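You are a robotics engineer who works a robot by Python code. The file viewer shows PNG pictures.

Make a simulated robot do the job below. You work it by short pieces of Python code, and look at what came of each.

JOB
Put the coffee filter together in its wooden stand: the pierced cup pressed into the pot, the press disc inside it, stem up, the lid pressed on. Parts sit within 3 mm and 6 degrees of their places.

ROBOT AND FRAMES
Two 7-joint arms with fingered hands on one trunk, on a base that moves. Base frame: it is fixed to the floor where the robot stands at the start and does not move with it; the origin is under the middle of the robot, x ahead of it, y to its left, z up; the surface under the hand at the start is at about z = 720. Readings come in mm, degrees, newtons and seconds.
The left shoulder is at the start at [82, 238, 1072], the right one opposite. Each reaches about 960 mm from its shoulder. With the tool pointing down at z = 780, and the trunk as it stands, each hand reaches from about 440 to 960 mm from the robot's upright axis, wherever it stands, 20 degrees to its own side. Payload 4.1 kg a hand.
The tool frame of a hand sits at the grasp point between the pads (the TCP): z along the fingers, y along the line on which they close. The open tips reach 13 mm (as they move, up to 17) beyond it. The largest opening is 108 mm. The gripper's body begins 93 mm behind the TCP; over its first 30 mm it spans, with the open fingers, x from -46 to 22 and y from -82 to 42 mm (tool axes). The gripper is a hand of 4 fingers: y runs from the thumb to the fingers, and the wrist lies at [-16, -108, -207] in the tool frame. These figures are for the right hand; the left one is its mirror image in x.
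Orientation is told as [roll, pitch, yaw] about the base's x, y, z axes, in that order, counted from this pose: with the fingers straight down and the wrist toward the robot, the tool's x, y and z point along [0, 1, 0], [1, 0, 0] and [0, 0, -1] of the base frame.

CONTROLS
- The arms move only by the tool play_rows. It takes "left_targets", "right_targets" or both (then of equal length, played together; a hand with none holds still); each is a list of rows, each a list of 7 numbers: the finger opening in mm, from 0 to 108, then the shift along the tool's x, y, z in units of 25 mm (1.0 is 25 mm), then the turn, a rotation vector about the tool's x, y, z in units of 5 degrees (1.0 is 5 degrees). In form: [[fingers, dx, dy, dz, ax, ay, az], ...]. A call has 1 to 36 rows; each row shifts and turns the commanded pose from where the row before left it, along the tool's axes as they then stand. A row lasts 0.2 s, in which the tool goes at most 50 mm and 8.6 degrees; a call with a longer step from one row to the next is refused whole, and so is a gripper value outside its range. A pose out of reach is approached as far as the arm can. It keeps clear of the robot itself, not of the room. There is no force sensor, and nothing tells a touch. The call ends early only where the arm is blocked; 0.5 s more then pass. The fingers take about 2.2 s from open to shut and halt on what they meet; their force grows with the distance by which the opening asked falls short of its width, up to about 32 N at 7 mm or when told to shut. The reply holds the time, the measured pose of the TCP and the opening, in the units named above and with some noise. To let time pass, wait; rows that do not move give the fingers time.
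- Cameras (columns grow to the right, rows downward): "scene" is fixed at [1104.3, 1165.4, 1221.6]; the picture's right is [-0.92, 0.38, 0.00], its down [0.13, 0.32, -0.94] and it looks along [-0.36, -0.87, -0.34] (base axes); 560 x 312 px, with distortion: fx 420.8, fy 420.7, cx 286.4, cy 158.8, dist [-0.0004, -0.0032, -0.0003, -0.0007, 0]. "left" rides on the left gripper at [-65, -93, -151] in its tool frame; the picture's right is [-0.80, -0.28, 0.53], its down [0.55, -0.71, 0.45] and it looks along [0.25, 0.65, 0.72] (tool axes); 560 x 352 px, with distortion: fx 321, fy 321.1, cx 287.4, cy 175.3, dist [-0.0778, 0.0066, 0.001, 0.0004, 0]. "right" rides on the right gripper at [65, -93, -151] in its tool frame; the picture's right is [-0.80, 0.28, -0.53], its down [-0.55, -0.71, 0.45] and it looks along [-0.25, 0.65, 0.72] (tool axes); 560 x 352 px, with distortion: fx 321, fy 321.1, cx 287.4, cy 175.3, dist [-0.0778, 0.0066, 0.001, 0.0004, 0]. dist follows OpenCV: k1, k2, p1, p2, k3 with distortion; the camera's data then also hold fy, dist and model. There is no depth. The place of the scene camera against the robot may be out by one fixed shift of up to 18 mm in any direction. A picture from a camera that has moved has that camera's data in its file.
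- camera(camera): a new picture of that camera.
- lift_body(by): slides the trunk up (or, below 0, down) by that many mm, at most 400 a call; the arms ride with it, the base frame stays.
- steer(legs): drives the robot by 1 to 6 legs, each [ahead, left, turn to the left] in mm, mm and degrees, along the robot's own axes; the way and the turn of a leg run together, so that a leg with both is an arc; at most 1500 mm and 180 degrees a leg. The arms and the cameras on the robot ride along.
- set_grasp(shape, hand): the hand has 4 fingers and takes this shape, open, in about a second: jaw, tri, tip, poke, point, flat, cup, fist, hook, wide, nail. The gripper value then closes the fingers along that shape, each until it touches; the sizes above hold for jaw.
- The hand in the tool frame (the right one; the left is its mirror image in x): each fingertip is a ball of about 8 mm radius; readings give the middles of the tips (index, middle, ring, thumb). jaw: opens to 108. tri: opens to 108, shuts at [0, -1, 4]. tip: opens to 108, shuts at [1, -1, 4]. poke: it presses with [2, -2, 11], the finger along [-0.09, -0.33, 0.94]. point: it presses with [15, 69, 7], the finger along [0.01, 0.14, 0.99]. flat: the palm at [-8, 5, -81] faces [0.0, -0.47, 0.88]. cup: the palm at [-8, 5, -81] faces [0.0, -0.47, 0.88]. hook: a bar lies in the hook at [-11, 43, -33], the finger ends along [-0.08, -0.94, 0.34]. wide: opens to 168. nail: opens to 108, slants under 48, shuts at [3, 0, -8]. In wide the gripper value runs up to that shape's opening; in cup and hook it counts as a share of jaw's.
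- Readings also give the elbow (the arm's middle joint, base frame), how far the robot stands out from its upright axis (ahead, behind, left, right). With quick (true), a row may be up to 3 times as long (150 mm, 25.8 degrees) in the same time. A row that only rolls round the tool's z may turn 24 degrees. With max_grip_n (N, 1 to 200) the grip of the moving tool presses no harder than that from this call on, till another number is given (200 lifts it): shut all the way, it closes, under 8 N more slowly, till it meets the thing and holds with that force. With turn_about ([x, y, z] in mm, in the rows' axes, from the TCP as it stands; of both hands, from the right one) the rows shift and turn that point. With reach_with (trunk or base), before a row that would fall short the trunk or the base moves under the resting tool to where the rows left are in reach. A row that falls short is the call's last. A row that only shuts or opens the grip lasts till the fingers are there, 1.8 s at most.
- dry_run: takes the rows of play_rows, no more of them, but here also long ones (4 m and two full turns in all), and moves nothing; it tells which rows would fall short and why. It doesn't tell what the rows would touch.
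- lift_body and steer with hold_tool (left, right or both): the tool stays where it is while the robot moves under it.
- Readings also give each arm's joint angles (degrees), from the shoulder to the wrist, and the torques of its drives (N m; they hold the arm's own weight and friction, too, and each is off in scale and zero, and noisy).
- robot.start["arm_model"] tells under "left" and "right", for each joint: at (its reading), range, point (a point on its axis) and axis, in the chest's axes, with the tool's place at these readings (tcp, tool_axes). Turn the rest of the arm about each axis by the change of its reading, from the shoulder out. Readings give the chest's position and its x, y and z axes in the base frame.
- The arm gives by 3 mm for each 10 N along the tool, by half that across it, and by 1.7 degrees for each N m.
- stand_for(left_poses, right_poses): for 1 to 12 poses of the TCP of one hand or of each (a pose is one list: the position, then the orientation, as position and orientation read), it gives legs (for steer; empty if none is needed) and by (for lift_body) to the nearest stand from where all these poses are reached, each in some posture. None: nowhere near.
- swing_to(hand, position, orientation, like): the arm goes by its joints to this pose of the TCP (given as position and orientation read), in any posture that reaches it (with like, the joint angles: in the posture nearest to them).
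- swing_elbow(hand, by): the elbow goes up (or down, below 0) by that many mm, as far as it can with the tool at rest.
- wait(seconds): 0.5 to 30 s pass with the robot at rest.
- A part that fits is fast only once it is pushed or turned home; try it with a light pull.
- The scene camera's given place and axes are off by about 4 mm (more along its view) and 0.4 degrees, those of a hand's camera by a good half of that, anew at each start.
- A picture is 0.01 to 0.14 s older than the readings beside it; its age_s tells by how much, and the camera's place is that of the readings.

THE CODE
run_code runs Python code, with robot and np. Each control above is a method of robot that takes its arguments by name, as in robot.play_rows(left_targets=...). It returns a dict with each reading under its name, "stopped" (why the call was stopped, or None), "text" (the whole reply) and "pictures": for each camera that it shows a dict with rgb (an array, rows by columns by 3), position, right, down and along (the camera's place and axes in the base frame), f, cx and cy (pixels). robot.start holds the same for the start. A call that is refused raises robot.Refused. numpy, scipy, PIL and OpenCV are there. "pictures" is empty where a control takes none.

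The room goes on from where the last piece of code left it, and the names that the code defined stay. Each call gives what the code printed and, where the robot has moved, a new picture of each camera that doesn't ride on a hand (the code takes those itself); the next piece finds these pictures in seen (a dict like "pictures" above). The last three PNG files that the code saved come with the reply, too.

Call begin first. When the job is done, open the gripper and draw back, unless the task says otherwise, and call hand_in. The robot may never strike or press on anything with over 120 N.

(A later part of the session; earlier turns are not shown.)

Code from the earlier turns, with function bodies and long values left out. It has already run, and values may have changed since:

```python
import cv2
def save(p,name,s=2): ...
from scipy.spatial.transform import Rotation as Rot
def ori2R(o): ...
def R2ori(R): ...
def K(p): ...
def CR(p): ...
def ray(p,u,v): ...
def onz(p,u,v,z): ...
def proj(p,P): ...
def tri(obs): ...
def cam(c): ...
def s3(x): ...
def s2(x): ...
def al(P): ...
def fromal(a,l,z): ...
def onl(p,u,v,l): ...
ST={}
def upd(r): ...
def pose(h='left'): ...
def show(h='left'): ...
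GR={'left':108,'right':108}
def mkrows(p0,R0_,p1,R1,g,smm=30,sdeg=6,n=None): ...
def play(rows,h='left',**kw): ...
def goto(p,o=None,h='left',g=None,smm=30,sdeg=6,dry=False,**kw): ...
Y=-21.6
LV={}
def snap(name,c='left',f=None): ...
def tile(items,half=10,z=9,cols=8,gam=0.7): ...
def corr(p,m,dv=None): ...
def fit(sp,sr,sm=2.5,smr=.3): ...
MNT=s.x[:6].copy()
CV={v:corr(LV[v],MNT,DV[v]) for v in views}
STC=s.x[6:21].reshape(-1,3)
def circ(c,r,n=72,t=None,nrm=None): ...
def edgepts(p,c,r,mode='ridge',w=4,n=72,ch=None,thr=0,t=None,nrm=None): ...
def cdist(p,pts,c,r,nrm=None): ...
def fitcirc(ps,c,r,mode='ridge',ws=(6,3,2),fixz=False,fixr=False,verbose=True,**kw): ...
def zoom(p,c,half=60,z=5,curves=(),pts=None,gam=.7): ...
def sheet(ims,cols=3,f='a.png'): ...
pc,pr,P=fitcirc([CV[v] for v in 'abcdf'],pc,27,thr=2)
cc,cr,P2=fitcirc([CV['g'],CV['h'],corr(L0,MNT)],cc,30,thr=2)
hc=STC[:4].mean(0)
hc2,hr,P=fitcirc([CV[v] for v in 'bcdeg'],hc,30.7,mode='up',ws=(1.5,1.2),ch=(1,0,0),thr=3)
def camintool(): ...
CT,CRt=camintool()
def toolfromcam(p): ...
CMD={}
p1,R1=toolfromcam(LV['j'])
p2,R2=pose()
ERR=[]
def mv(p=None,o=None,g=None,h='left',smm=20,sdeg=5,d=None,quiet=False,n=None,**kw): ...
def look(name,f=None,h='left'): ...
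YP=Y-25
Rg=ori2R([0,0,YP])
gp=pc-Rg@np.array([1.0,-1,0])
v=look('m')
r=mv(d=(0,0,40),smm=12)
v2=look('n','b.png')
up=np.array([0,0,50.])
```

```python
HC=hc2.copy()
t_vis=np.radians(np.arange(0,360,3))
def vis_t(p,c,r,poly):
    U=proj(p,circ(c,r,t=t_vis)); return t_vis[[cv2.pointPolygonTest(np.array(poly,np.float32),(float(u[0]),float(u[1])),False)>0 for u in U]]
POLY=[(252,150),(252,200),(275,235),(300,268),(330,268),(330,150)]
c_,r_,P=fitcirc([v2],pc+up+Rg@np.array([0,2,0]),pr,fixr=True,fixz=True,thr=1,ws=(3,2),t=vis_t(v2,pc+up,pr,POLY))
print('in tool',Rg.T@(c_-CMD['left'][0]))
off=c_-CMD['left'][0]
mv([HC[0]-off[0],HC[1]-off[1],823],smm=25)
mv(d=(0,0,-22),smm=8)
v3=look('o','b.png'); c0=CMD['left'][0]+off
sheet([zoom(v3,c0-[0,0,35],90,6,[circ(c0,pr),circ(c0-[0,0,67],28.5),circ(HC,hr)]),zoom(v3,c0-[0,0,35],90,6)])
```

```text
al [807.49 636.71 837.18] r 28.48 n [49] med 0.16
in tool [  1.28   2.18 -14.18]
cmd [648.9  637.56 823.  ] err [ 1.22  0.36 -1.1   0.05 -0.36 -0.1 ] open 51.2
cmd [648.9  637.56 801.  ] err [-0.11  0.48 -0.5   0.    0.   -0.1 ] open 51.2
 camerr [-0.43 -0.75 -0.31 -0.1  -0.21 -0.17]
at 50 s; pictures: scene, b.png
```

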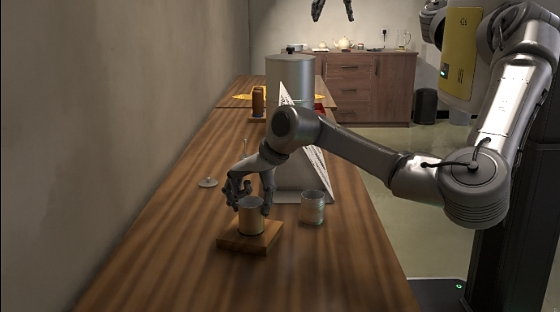

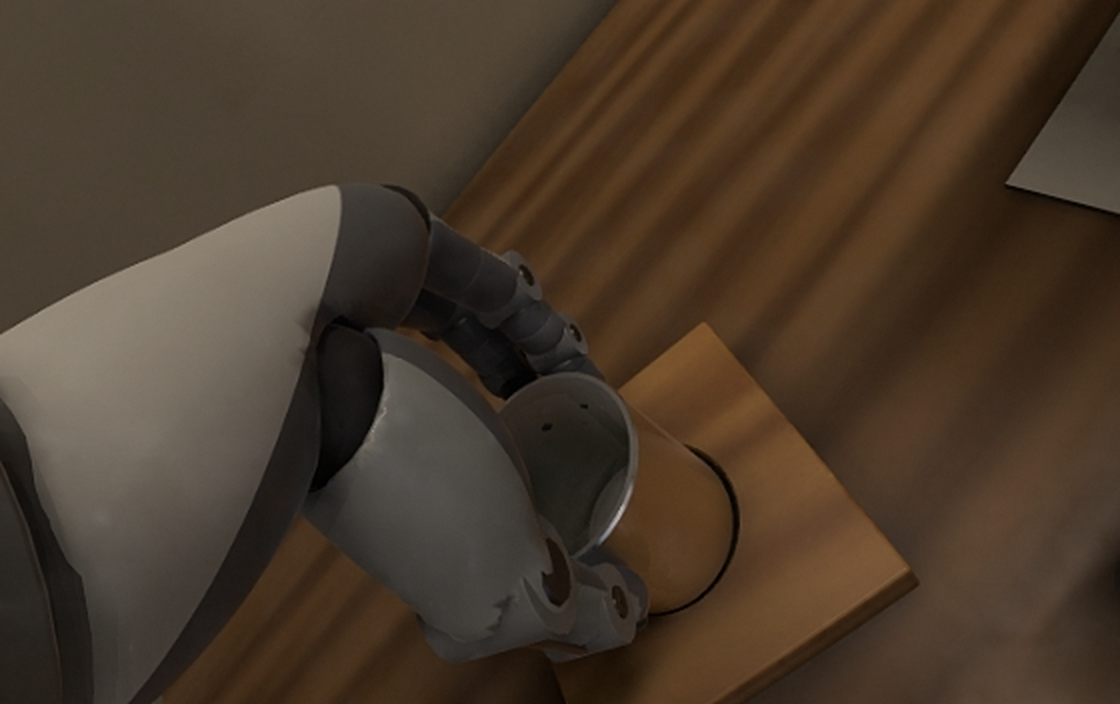

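View /workdir/runs/start0/a.png

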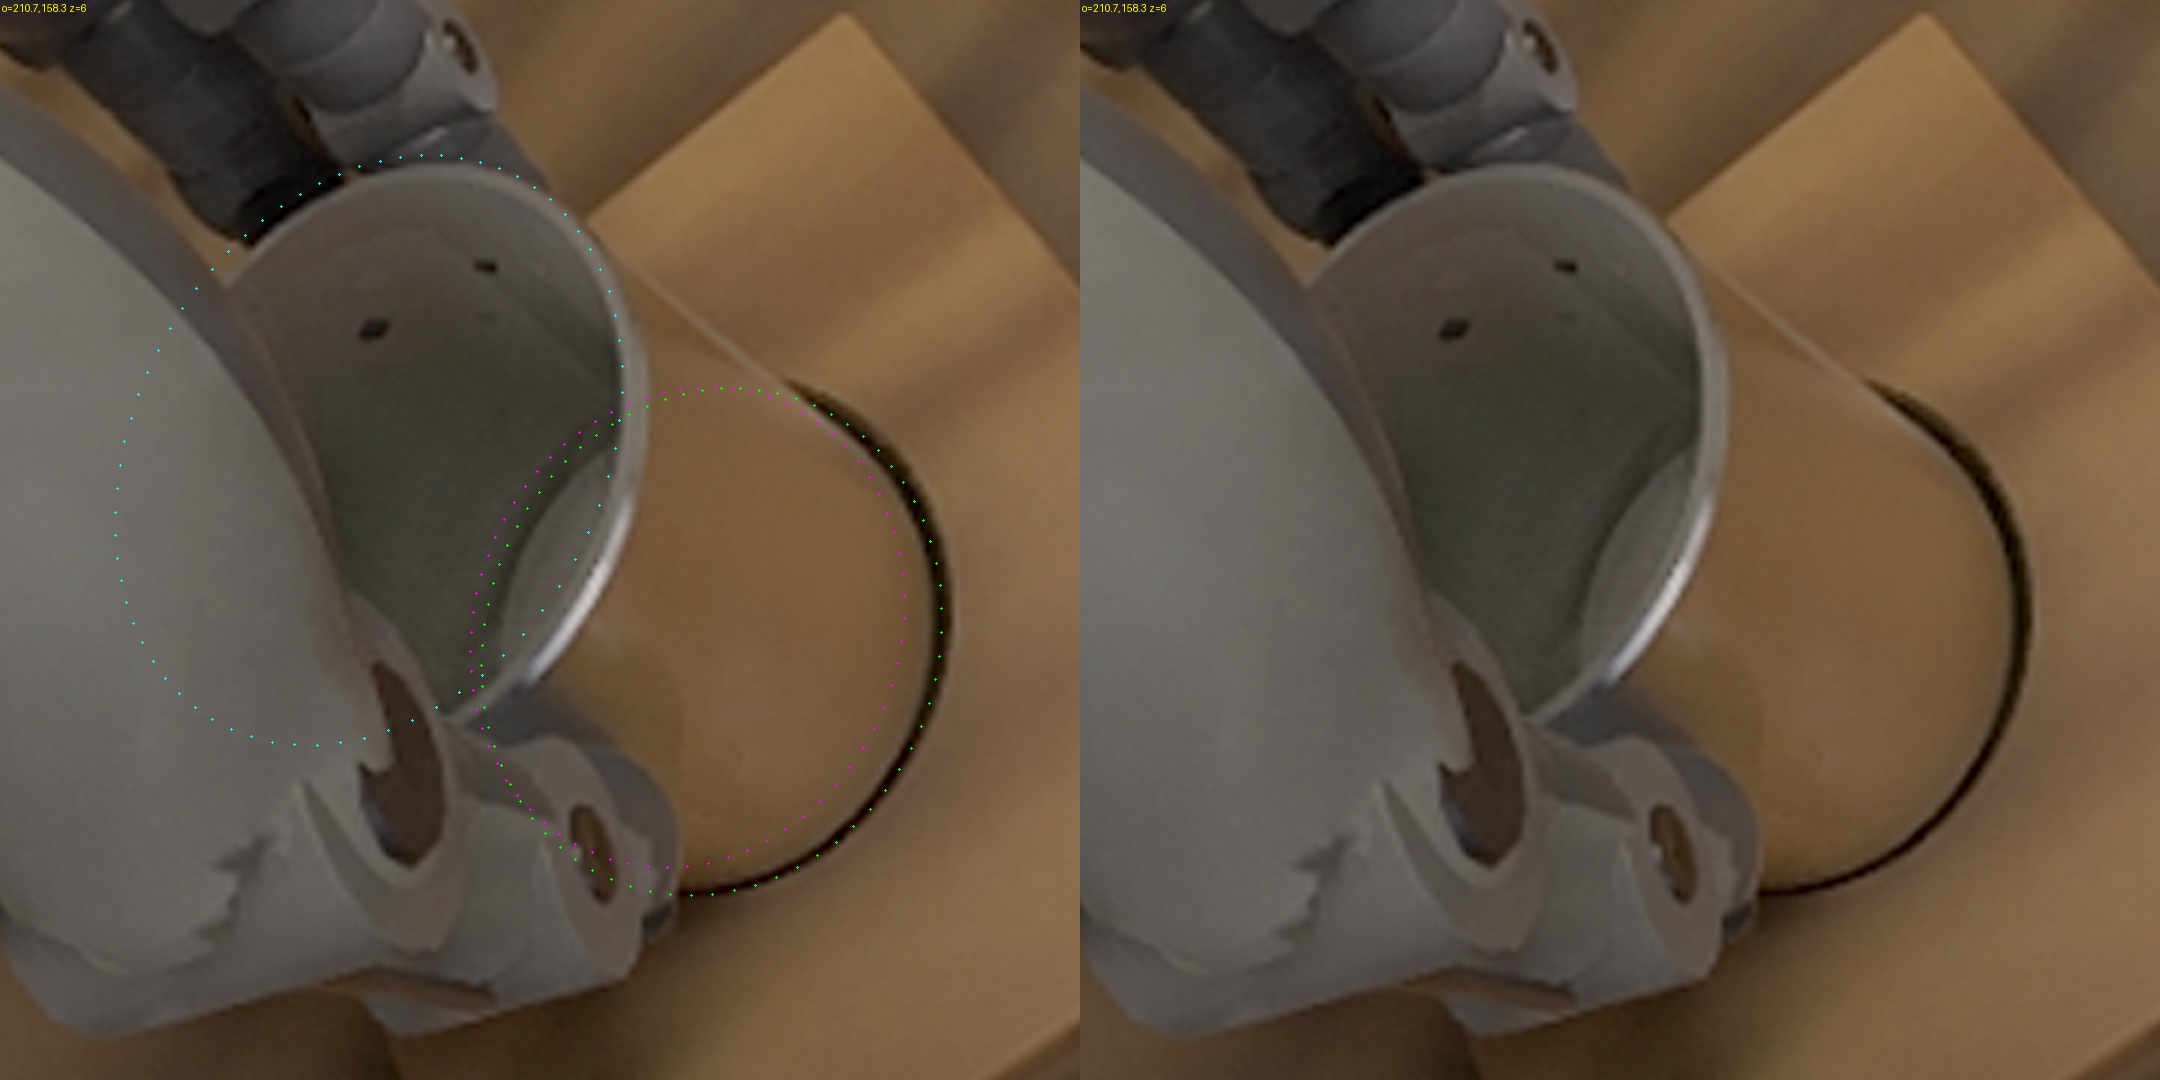

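```python
def tf(name): return toolfromcam(LV[name])
tp,tR=tf('l'); print('pot in tool before grasp',tR.T@(pc-tp))
tp,tR=tf('n'); pin=tR.T@(c_-tp); print('pin',pin)
tp,tR=tf('o'); c0=tp+tR@pin; print(al(c0))
POLY2=[(342,215),(400,215),(400,330),(326,330),(326,290),(350,260)]
h_,_,P=fitcirc([v3],HC,hr,mode='up',fixr=True,fixz=True,ws=(3,2),ch=(1,0,0),t=vis_t(v3,HC,hr,POLY2))
for rr in (28,28.5,29):
  b_,_,P=fitcirc([v3],c0-[0,0,67],rr,mode='down',fixr=True,fixz=True,ws=(3,2),ch=(1,0,0),t=vis_t(v3,c0-[0,0,67],28.5,POLY2))
b_,_,P=fitcirc([v3],c0-[0,0,67],28.5,mode='down',fixz=True,ws=(3,2),ch=(1,0,0),t=vis_t(v3,c0-[0,0,67],28.5,POLY2))
S=cam('scene'); sheet([zoom(S,(250,215),40,10),zoom(v3,c0-[0,0,45],66,6,[circ(c0,pr),circ(b_,_),circ(h_,hr)])])
```

```text
pot in tool before grasp [  2.18  -1.75 -12.58]
pin [  1.33   0.57 -13.2 ]
[649.5  637.8  813.89]
al [650.86 636.64 742.03] r 30.63 n [51] med 0.21
al [647.83 636.99 746.89] r 28.0 n [50] med 0.29
al [648.37 637.23 746.89] r 28.5 n [50] med 0.11
al [648.93 637.43 746.89] r 29.0 n [50] med 0.09
al [649.07 637.5  746.89] r 29.12 n [50] med 0.08
at 50 s; pictures: a.png
```

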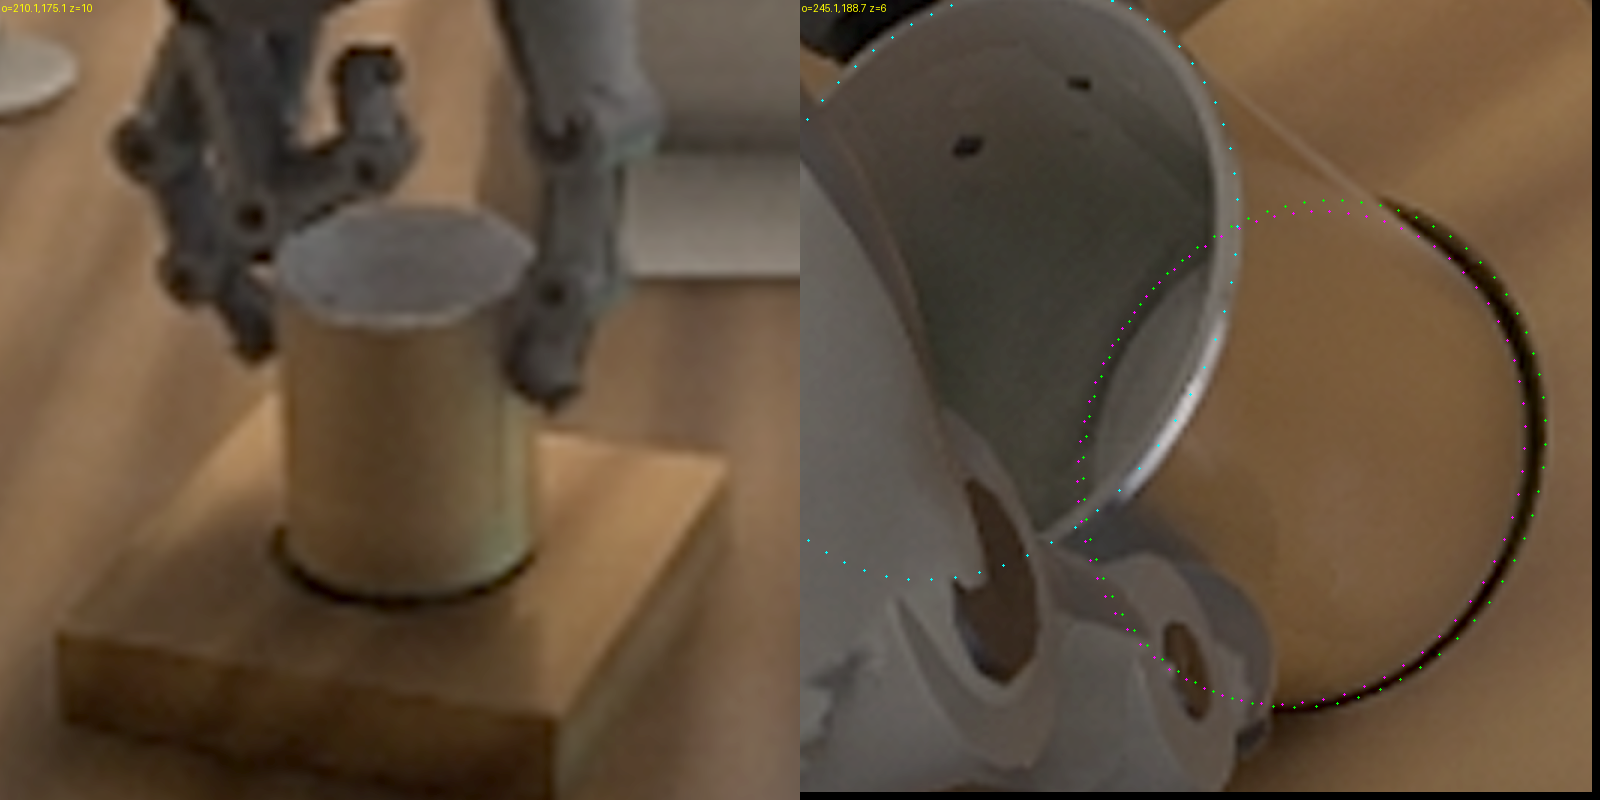

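```python
def inhand(name,pin,r,poly=POLY,**kw):
    tp,tR=tf(name); c0=tp+tR@pin; v=CV[name]
    c,_,P=fitcirc([v],c0,r,fixr=True,fixz=True,thr=1,ws=(3,2),t=vis_t(v,c0,r,poly),verbose=False,**kw)
    print(name,'rim al',al(c),'in tool',tR.T@(c-tp)); return c
mv(d=(1.8,-0.8,0)); look('p'); inhand('p',pin,pr)
ims=[]
for i,dz in enumerate((-7,-5,-4)):
    mv(d=(0,0,dz),smm=2); v=look('p%d'%i); c0=inhand('p%d'%i,pin,pr); print(ST['left_fingertips'],ST['left_joint torques'])
    ims.append(zoom(v,c0-[0,0,35],66,4,[circ(c0,pr),circ(HC,hr)]))
sheet(ims)
```

```text
cmd [650.7  636.76 801.  ] err [ 1.28  2.44 -1.6   0.    0.   -0.1 ] open 51.2
 camerr [ 1.18  2.19  0.03 -0.04 -0.27 -0.04]
p rim al [653.83 640.72 814.23] in tool [  2.45   1.08 -13.2 ]
cmd [650.7  636.76 794.  ] err [ 0.09  0.03  0.1   0.05 -0.13 -0.2 ] open 51.0
 camerr [ 0.15 -0.33  0.93 -0.03 -0.37 -0.13]
p0 rim al [652.09 637.38 808.14] in tool [  1.42   0.8  -13.2 ]
[[-8.9, 32.6, 4.2], [8.5, 33.2, 4.2], [26.8, -6.2, -71.4], [3.0, -34.9, 2.6]] [18.64, 11.32, 7.06, 5.67, -1.62, 0.17, -0.08]
cmd [650.7  636.76 789.  ] err [ 1.91  0.32  0.    0.    0.   -0.1 ] open 51.1
 camerr [ 2.11  1.39  0.02 -0.08 -0.42 -0.21]
p1 rim al [654.59 639.85 802.23] in tool [  2.32   0.99 -13.2 ]
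[[-10.4, 32.5, 4.1], [8.6, 35.4, 5.4], [26.8, -6.2, -71.4], [3.0, -34.9, 2.6]] [20.55, 11.09, 8.03, 7.9, -1.53, 0.63, -0.02]
cmd [650.7  636.76 785.  ] err [ 1.72  1.32  1.5   0.01 -0.22 -0.2 ] open 51.1
 camerr [ 1.07  0.89  1.1  -0.14 -0.42 -0.17]
p2 rim al [653.82 639.06 799.31] in tool [  2.15   1.36 -13.19]
[[-10.4, 32.5, 4.1], [8.6, 35.4, 5.4], [26.8, -6.2, -71.4], [3.0, -34.9, 2.6]] [17.65, 10.92, 6.67, 5.41, -1.21, 0.28, -0.06]
at 56 s; pictures: scene, a.png
```

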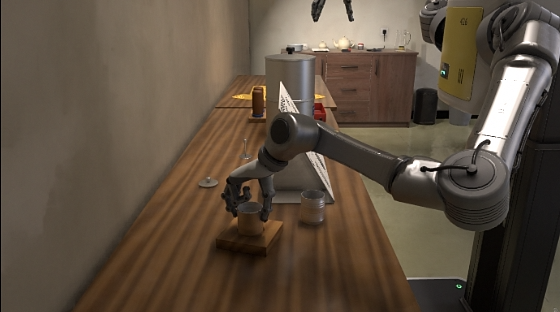

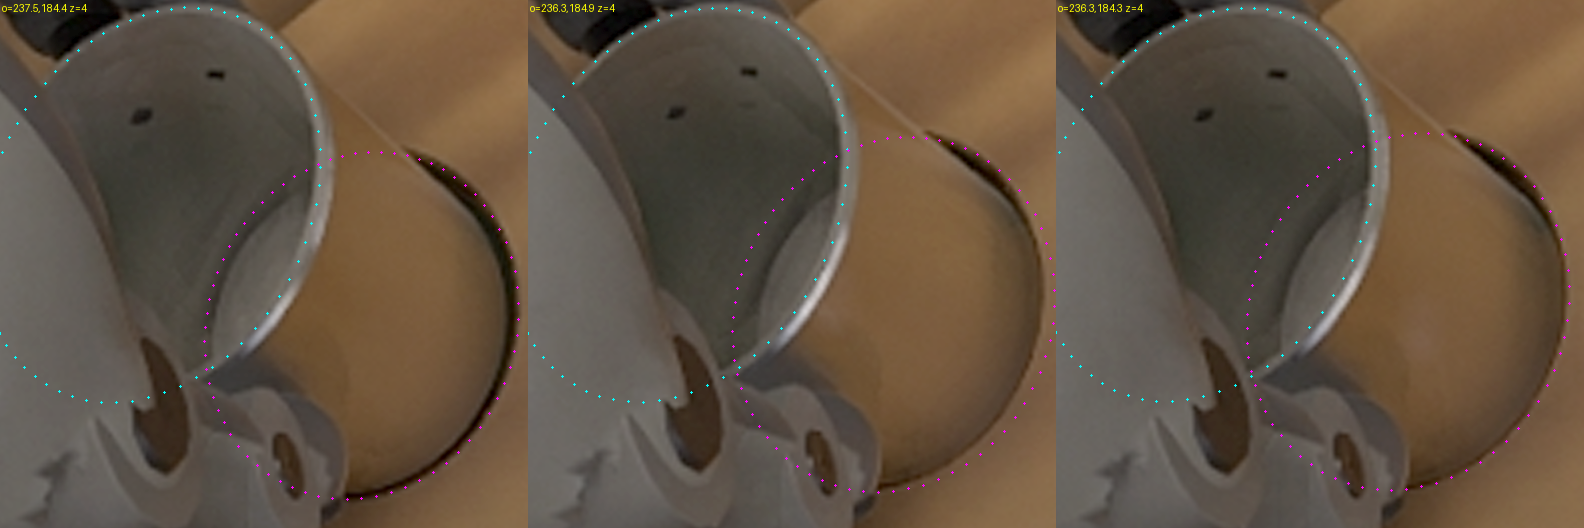

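```python
mv(d=(0,0,-3),smm=1.5); look('p3'); inhand('p3',pin,pr); print(ST['left_fingertips'],ST['left_joint torques'])
mv(g=62,n=2); mv(g=80)
mv(d=(0,0,70),smm=15)
v=look('q','b.png')
pc2,_,P=fitcirc([v],np.r_[HC[:2],798],pr,fixr=True,thr=2)
zoom(v,pc2-[0,0,25],80,5,[circ(pc2,pr),circ(HC,hr),STC[:4]]).save('a.png')
```

```text
cmd [650.7  636.76 782.  ] err [ 1.09  0.75  3.9   0.1  -0.27 -0.1 ] open 51.5
 camerr [ 0.52  0.21  2.87 -0.01 -0.44  0.02]
p3 rim al [653.56 638.67 798.08] in tool [  2.57   1.51 -13.19]
[[-8.7, 31.3, 4.9], [8.1, 34.1, 3.9], [26.8, -6.2, -71.4], [3.0, -34.9, 2.6]] [14.94, 9.37, 4.42, 5.1, -0.43, 0.13, -0.07]
cmd [650.7  636.76 782.  ] err [ 1.    0.71 -1.5  -0.04 -0.09 -0.1 ] open 61.8
cmd [650.7  636.76 782.  ] err [ 1.    0.71 -1.5  -0.04 -0.09 -0.1 ] open 79.4
cmd [650.7  636.76 852.  ] err [-0.04  0.62 -0.4   0.05 -0.13 -0.1 ] open 79.5
 camerr [ 0.81  0.61  0.83 -0.03 -0.32 -0.14]
al [653.95 639.62 800.92] r 28.48 n [70] med 0.1
at 62 s; pictures: scene, b.png, a.png
```

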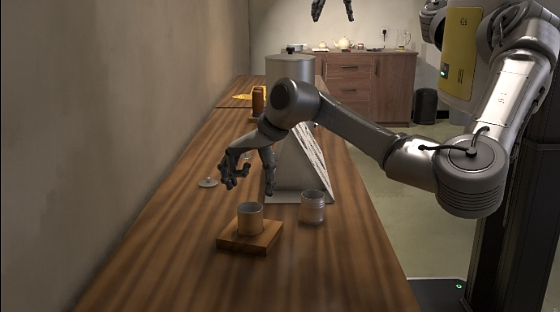

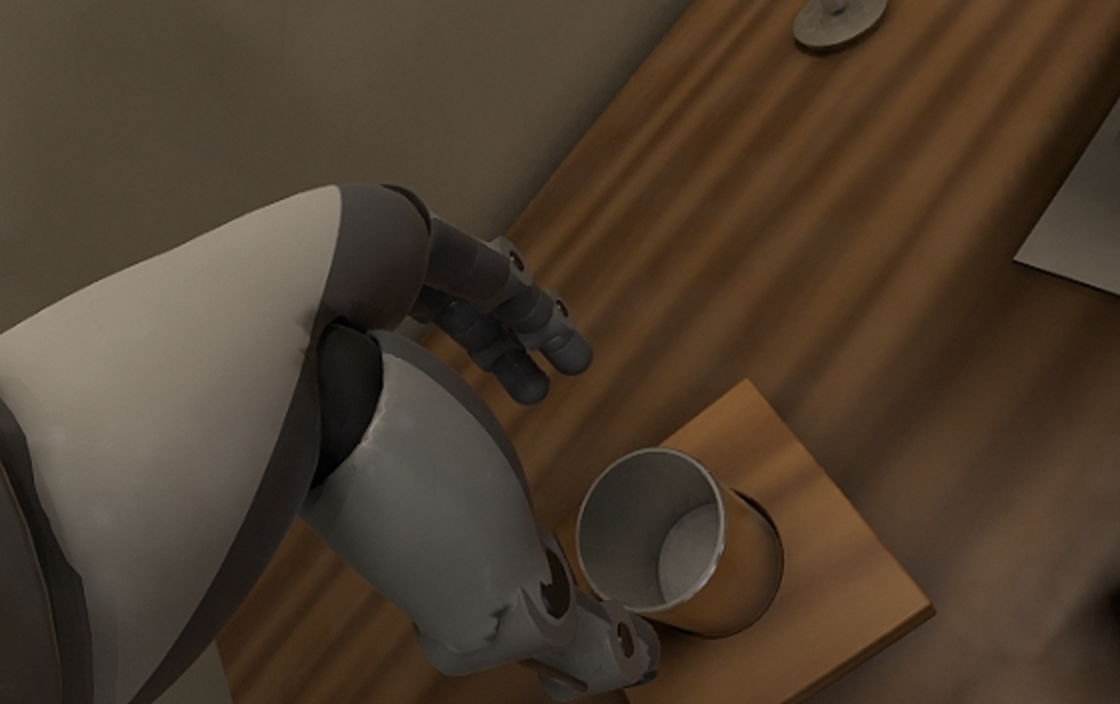

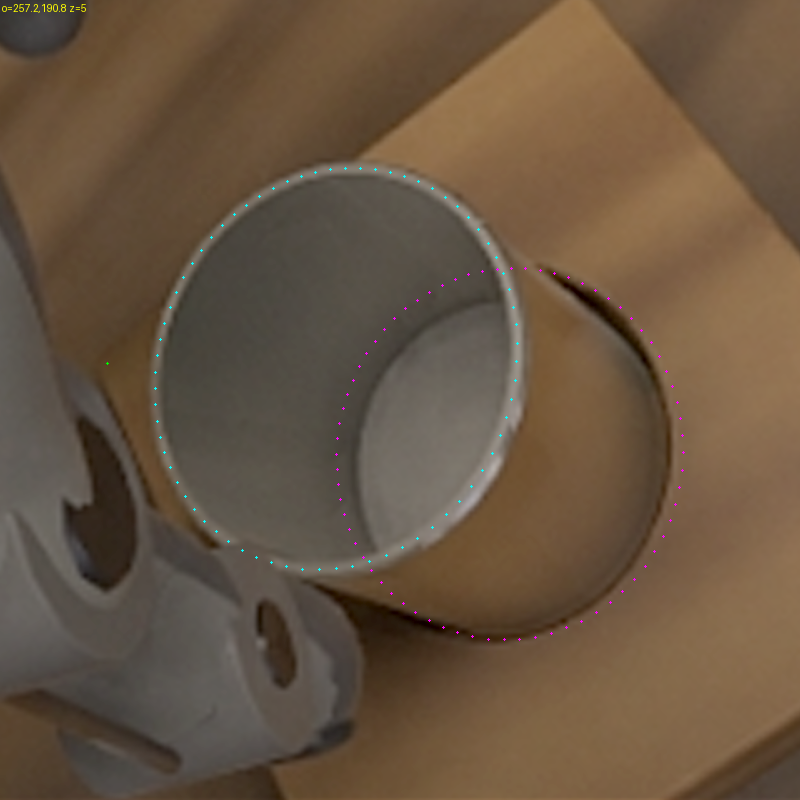

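```python
mv(fromal(630,660,880),[0,0,Y],smm=25); look('r1')
mv(fromal(650,680,875),[0,0,Y-55],smm=25); look('r2')
mv(fromal(570,650,870),[0,0,Y-35],smm=25); look('r3')
mv(fromal(500,600,860),[0,0,Y-25],smm=25); look('r4')
for k in ['r1','r2','r3','r4']: fitcirc([CV[k]],pc2,pr,fixr=True,thr=2)
pc3,pr3,_=fitcirc([CV[k] for k in ['q','r1','r2','r3']],pc2,pr,thr=2)
cc3,cr3,_=fitcirc([CV[k] for k in ['g','h','r3','r4']],cc,cr,thr=2)
sheet([zoom(CV[k],pc3-[0,0,30],90,3,[circ(pc3,pr3),circ(HC,hr),STC[:4]]) for k in ['r1','r2','r3','r4']]+[zoom(CV[k],cc3-[0,0,30],67,4,[circ(cc3,cr3)]) for k in ['r3','r4']])
```

```text
cmd [630. 660. 880.] err [-1.01  0.32 -1.9  -0.6  -0.4  -0.4 ] open 79.5
 camerr [-0.36 -0.34 -0.48 -0.43 -0.47 -0.4 ]
cmd [650. 680. 875.] err [ 0.92  1.26 -0.9  -0.16 -0.11 -0.4 ] open 79.5
 camerr [ 1.63  0.68 -0.64 -0.26 -0.25 -0.4 ]
cmd [570. 650. 870.] err [-0.08  3.6  -0.5  -0.01 -0.36 -0.3 ] open 79.5
 camerr [-0.51  3.17 -0.89 -0.   -0.4  -0.42]
cmd [500. 600. 860.] err [-0.72  2.72 -1.1  -0.18 -0.14 -0.2 ] open 79.4
 camerr [-1.76  0.56 -1.2  -0.31 -0.14 -0.3 ]
al [653.44 639.26 799.98] r 28.48 n [72] med 0.09
al [653.83 638.61 799.51] r 28.48 n [72] med 0.1
al [651.98 639.68 799.12] r 28.48 n [52] med 0.35
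al [627.14 633.81 820.29] r 28.48 n [17] med 0.6
al [653.16 639.21 800.87] r 28.35 n [70, 72, 72, 34] med 0.24
al [502.77 550.79 790.78] r 28.02 n [72, 72, 67, 47] med 0.33
at 70 s; pictures: scene, a.png
```

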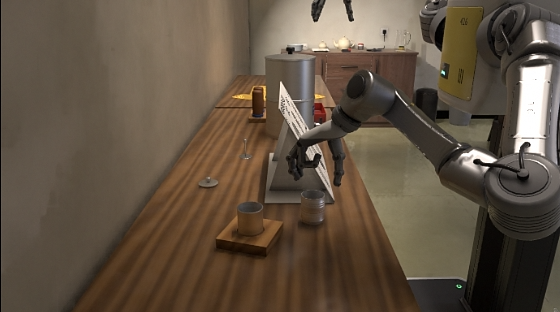

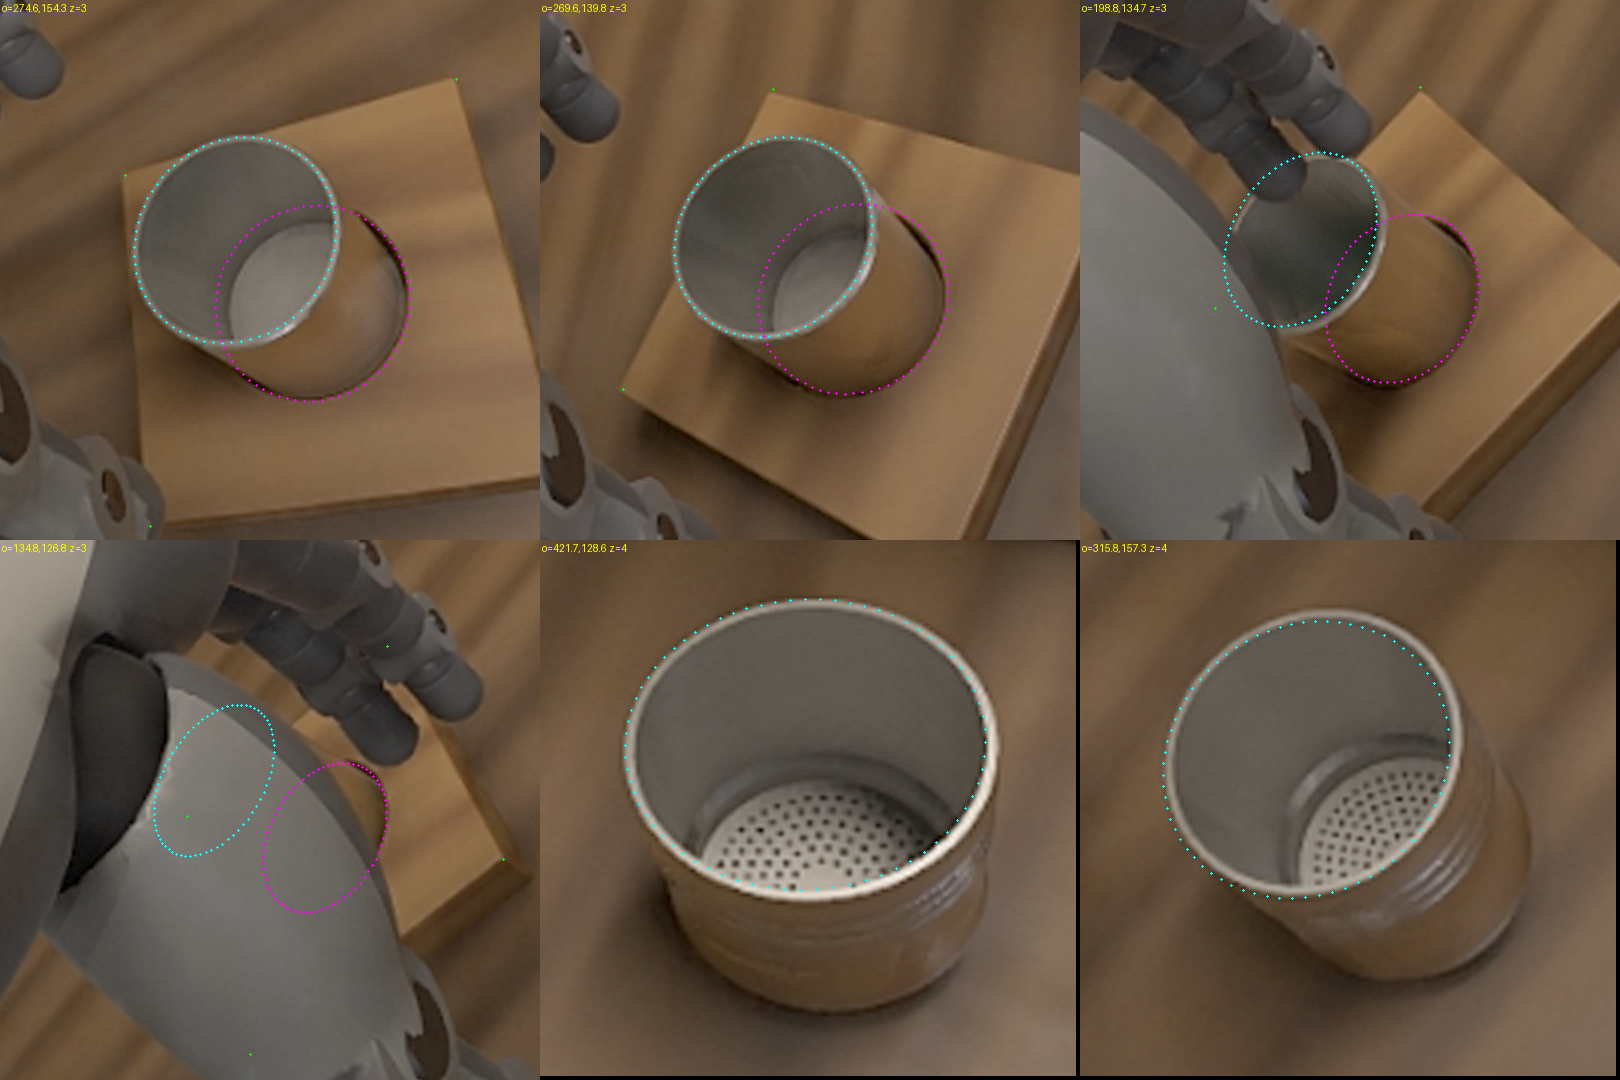

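```python
PC=fromal(652.6,638.8,799.5)
gp=cc3-Rg@np.array([1.5,0.5,0])
mv([gp[0],gp[1],860],Rg,g=82); show()
mv([gp[0],gp[1],825],Rg); v=look('s'); c1,_,_=fitcirc([v],cc3,cr,fixr=True,thr=2,ws=(5,3,2)); tp,tR=tf('s'); print(tR.T@(c1-tp))
mv([gp[0],gp[1],777],Rg,smm=12); v=look('t','b.png'); tp,tR=tf('t'); c1=inhand('t',tR.T@(cc3-tp),cr); show()
zoom(v,cc3-[0,0,20],100,4,[circ(c1,cr)]).save('a.png')
```

```text
cmd [501.69 549.64 860.  ] err [-0.06  2.07 -3.3  -0.27 -0.1  -0.3 ] open 81.8
left [669.5 328.3 856.7] al [501.63 551.71 856.7 ] [-0.2, -0.2, -46.9] open 81.8 q [25.9, 46.9, -43.9, 140.6, 28.5, -85.7, 47.0] elb [256.03 889.51 937.1 ] base [155.5, 368.4, -21.6] chest [157.0, 365.9, 1169.6]
cmd [501.69 549.64 825.  ] err [ 0.15  1.82 -1.4  -0.23  0.22 -0.4 ] open 81.8
 camerr [ 0.26  1.19 -0.5  -0.26 -0.19 -0.33]
al [503.94 549.17 791.29] r 28.12 n [72] med 0.01
[-0.55  2.34 33.22]
cmd [501.69 549.64 777.  ] err [-0.45  2.23 -2.2  -0.27  0.13 -0.4 ] open 81.8
 camerr [-0.32  1.57 -2.17 -0.3  -0.1  -0.24]
t rim al [502.38 549.65 790.78] in tool [ -1.04   1.65 -15.94]
left [669.1 328.6 775. ] al [501.15 551.84 775.  ] [-0.3, 0.0, -47.0] open 81.8 q [18.5, 44.1, -48.5, 132.0, 18.7, -75.3, 43.3] elb [217.13 881.   902.4 ] base [155.5, 368.4, -21.6] chest [156.8, 366.2, 1169.6]
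at 74 s; pictures: scene, b.png, a.png
```

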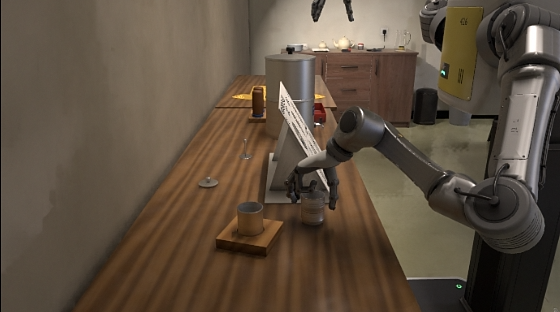

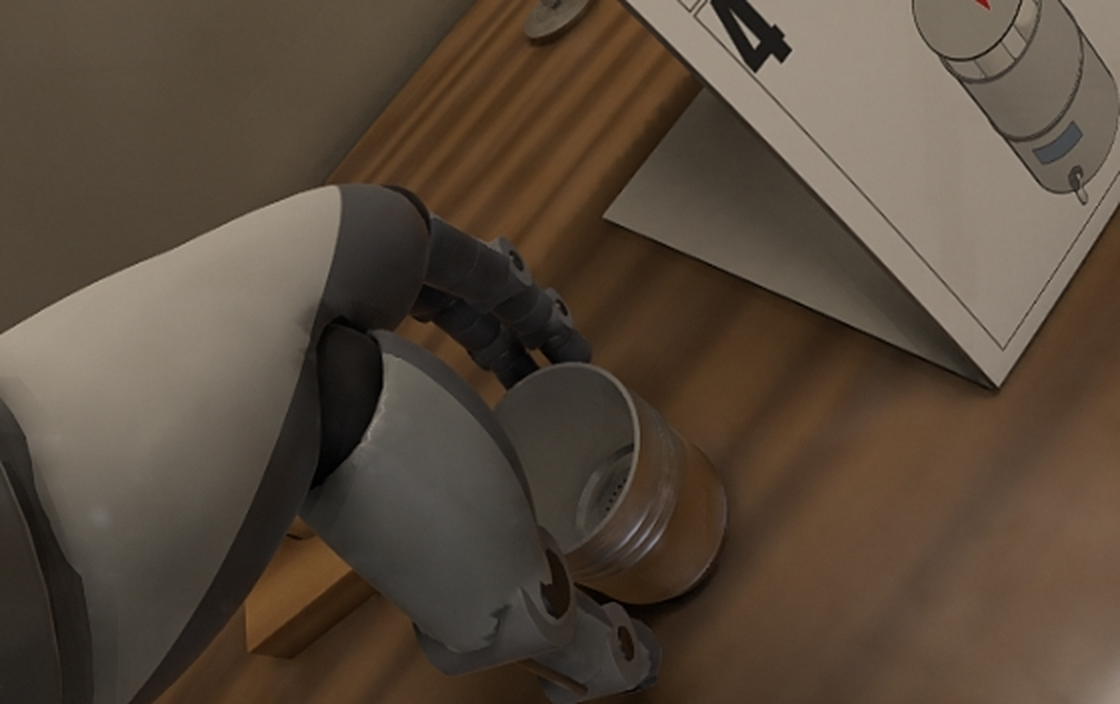

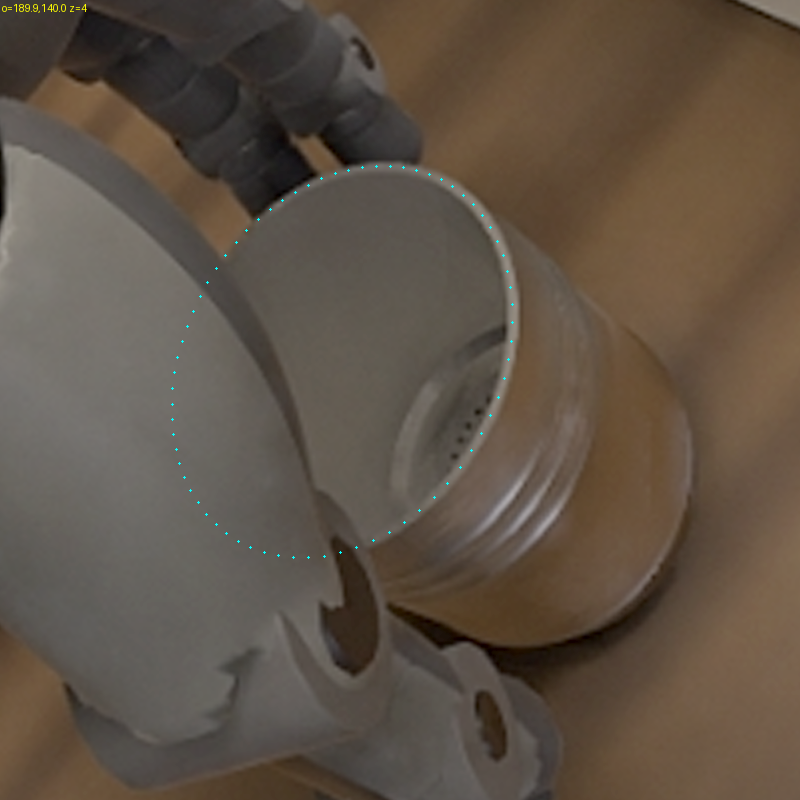

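```python
mv(CMD['left'][0]+Rg@np.array([-2.3,1.0,-1])); look('u'); cin=np.array([1.3,.6,-15]); c1=inhand('u',cin,cr)
r=mv(g=66); r=mv(g=0,max_grip_n=15); print(r['left_fingertips'])
look('u2'); inhand('u2',cin,cr)
mv(d=(0,0,10),smm=5); r=mv(d=(0,0,90),smm=15); print(r['left_fingertips'])
v=look('u3','b.png'); c1=inhand('u3',cin,cr)
S=cam('scene')
sheet([zoom(v,c1-[0,0,30],80,5,[circ(c1,cr),circ(c1-[0,0,59],29),circ(c1-[0,0,71],26.5)]),zoom(S,proj(S,c1-[0,0,30])[0],40,10)])
```

```text
cmd [501.62 547.13 778.  ] err [ 1.35  1.45 -1.4  -0.22 -0.01 -0.3 ] open 81.8
 camerr [-1.01  0.57 -1.02 -0.29 -0.03 -0.28]
u rim al [501.6  548.75 791.97] in tool [  1.31   0.49 -15.  ]
cmd [501.62 547.13 778.  ] err [ 1.3   1.32 -1.4  -0.22 -0.01 -0.5 ] open 65.9
cmd [501.62 547.13 778.  ] err [ 1.21  1.28 -1.4  -0.22 -0.01 -0.5 ] open 53.1
[[-9.8, 32.6, 3.5], [8.9, 35.6, 4.4], [27.0, -6.4, -62.9], [3.2, -34.8, 2.7]]
 camerr [-1.02  0.58 -1.23 -0.29 -0.02 -0.28]
u2 rim al [500.72 548.8  791.77] in tool [  0.97  -0.31 -15.  ]
cmd [501.62 547.13 788.  ] err [ 0.47  2.6  -1.2  -0.22 -0.01 -0.5 ] open 52.0
cmd [501.62 547.13 878.  ] err [-0.24  1.68 -2.2  -0.18  0.08 -0.2 ] open 52.0
[[-9.8, 32.6, 3.5], [8.9, 33.9, 4.1], [26.8, -4.8, -70.8], [3.2, -34.8, 2.7]]
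 camerr [-1.79  0.78 -0.83 -0.35 -0.14 -0.41]
u3 rim al [499.94 549.04 892.17] in tool [  1.    -0.31 -15.  ]
at 81 s; pictures: scene, b.png, a.png
```

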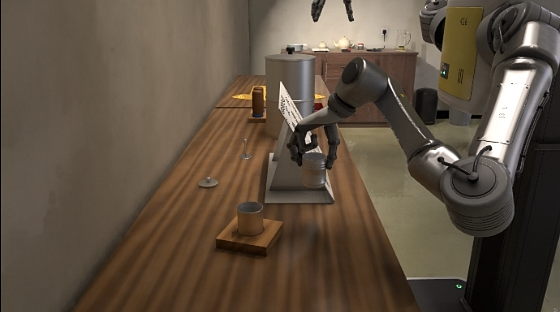

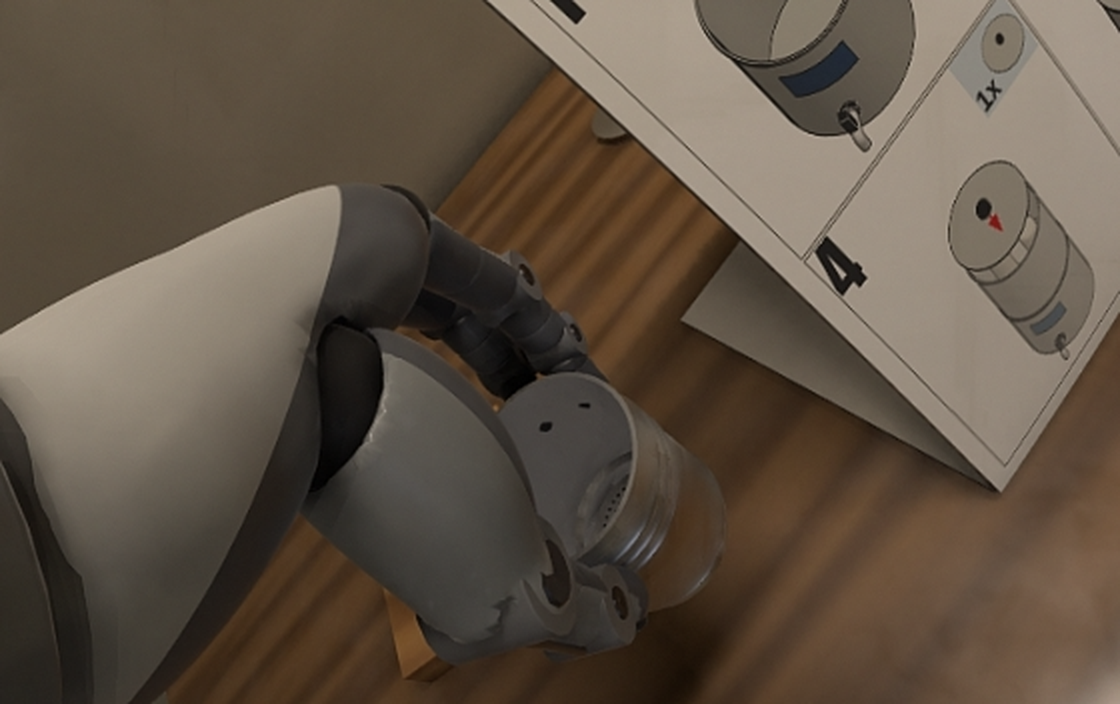

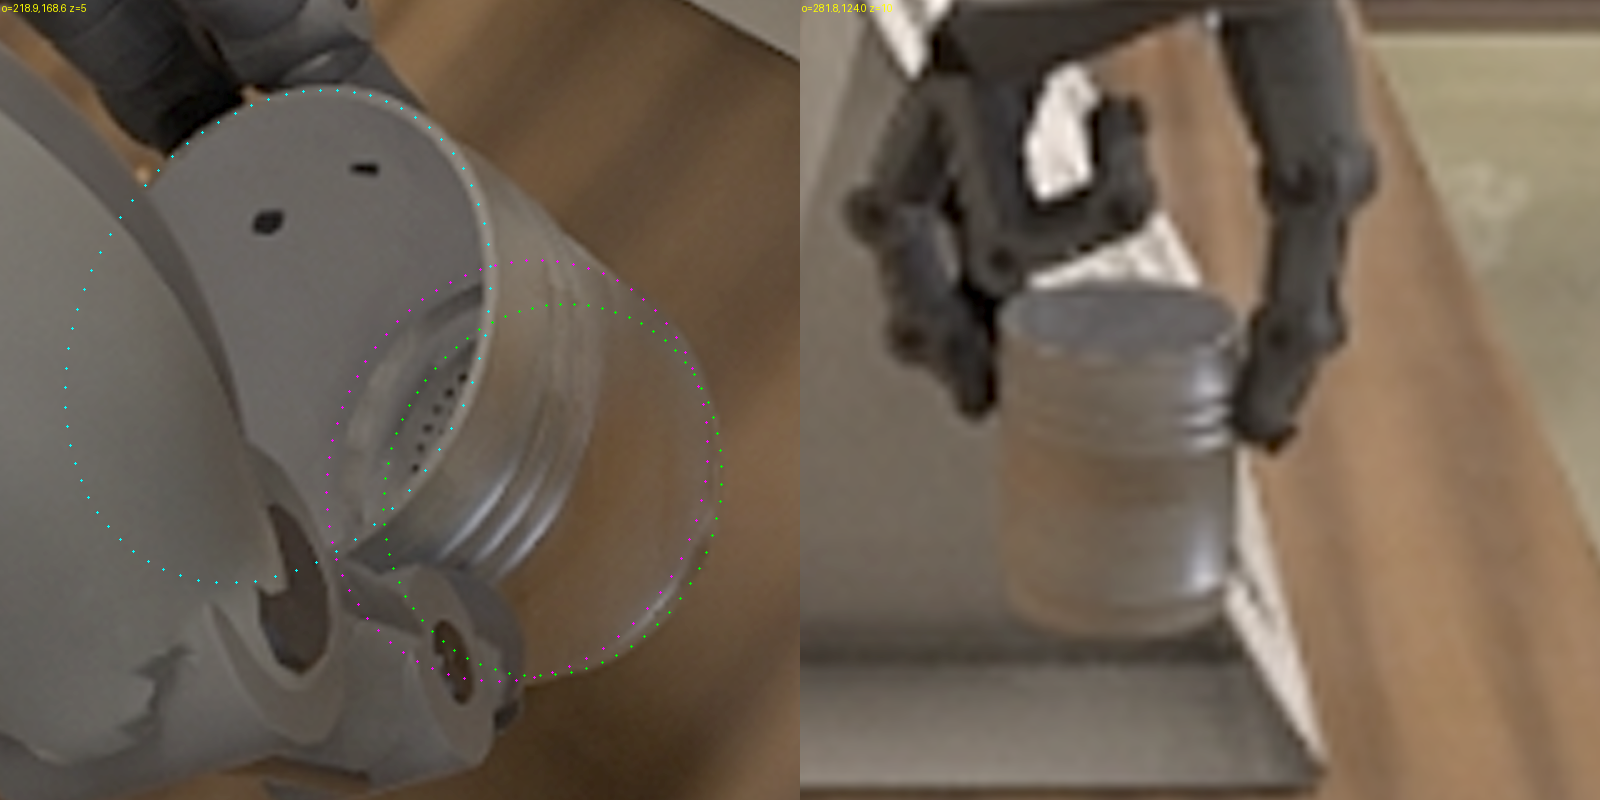

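```python
cin=np.array([1.0,-.3,-15])
tgt=PC-Rg@cin
mv([tgt[0],tgt[1],878],smm=20)
mv([tgt[0],tgt[1],866],smm=6)
v=look('w','b.png'); c1=inhand('w',cin,cr)
S=cam('scene')
sheet([zoom(v,c1-[0,0,50],66,6,[circ(c1,cr),circ(PC,pr)]),zoom(S,(250,195),40,10)])
sheet([zoom(LV[k],(325,255),50,5,[]) for k in ('u','u2','w')],f='c.png')
```

```text
cmd [652.45 637.77 878.  ] err [-0.76  2.71 -1.1  -0.27  0.13 -0.4 ] open 51.4
cmd [652.45 637.77 866.  ] err [ 0.59  1.2  -1.2  -0.22 -0.01 -0.4 ] open 51.4
 camerr [ 0.11  1.22 -0.64 -0.3  -0.17 -0.44]
w rim al [652.92 640.4  880.35] in tool [  1.38  -0.21 -15.  ]
at 85 s; pictures: scene, b.png, a.png, c.png
```

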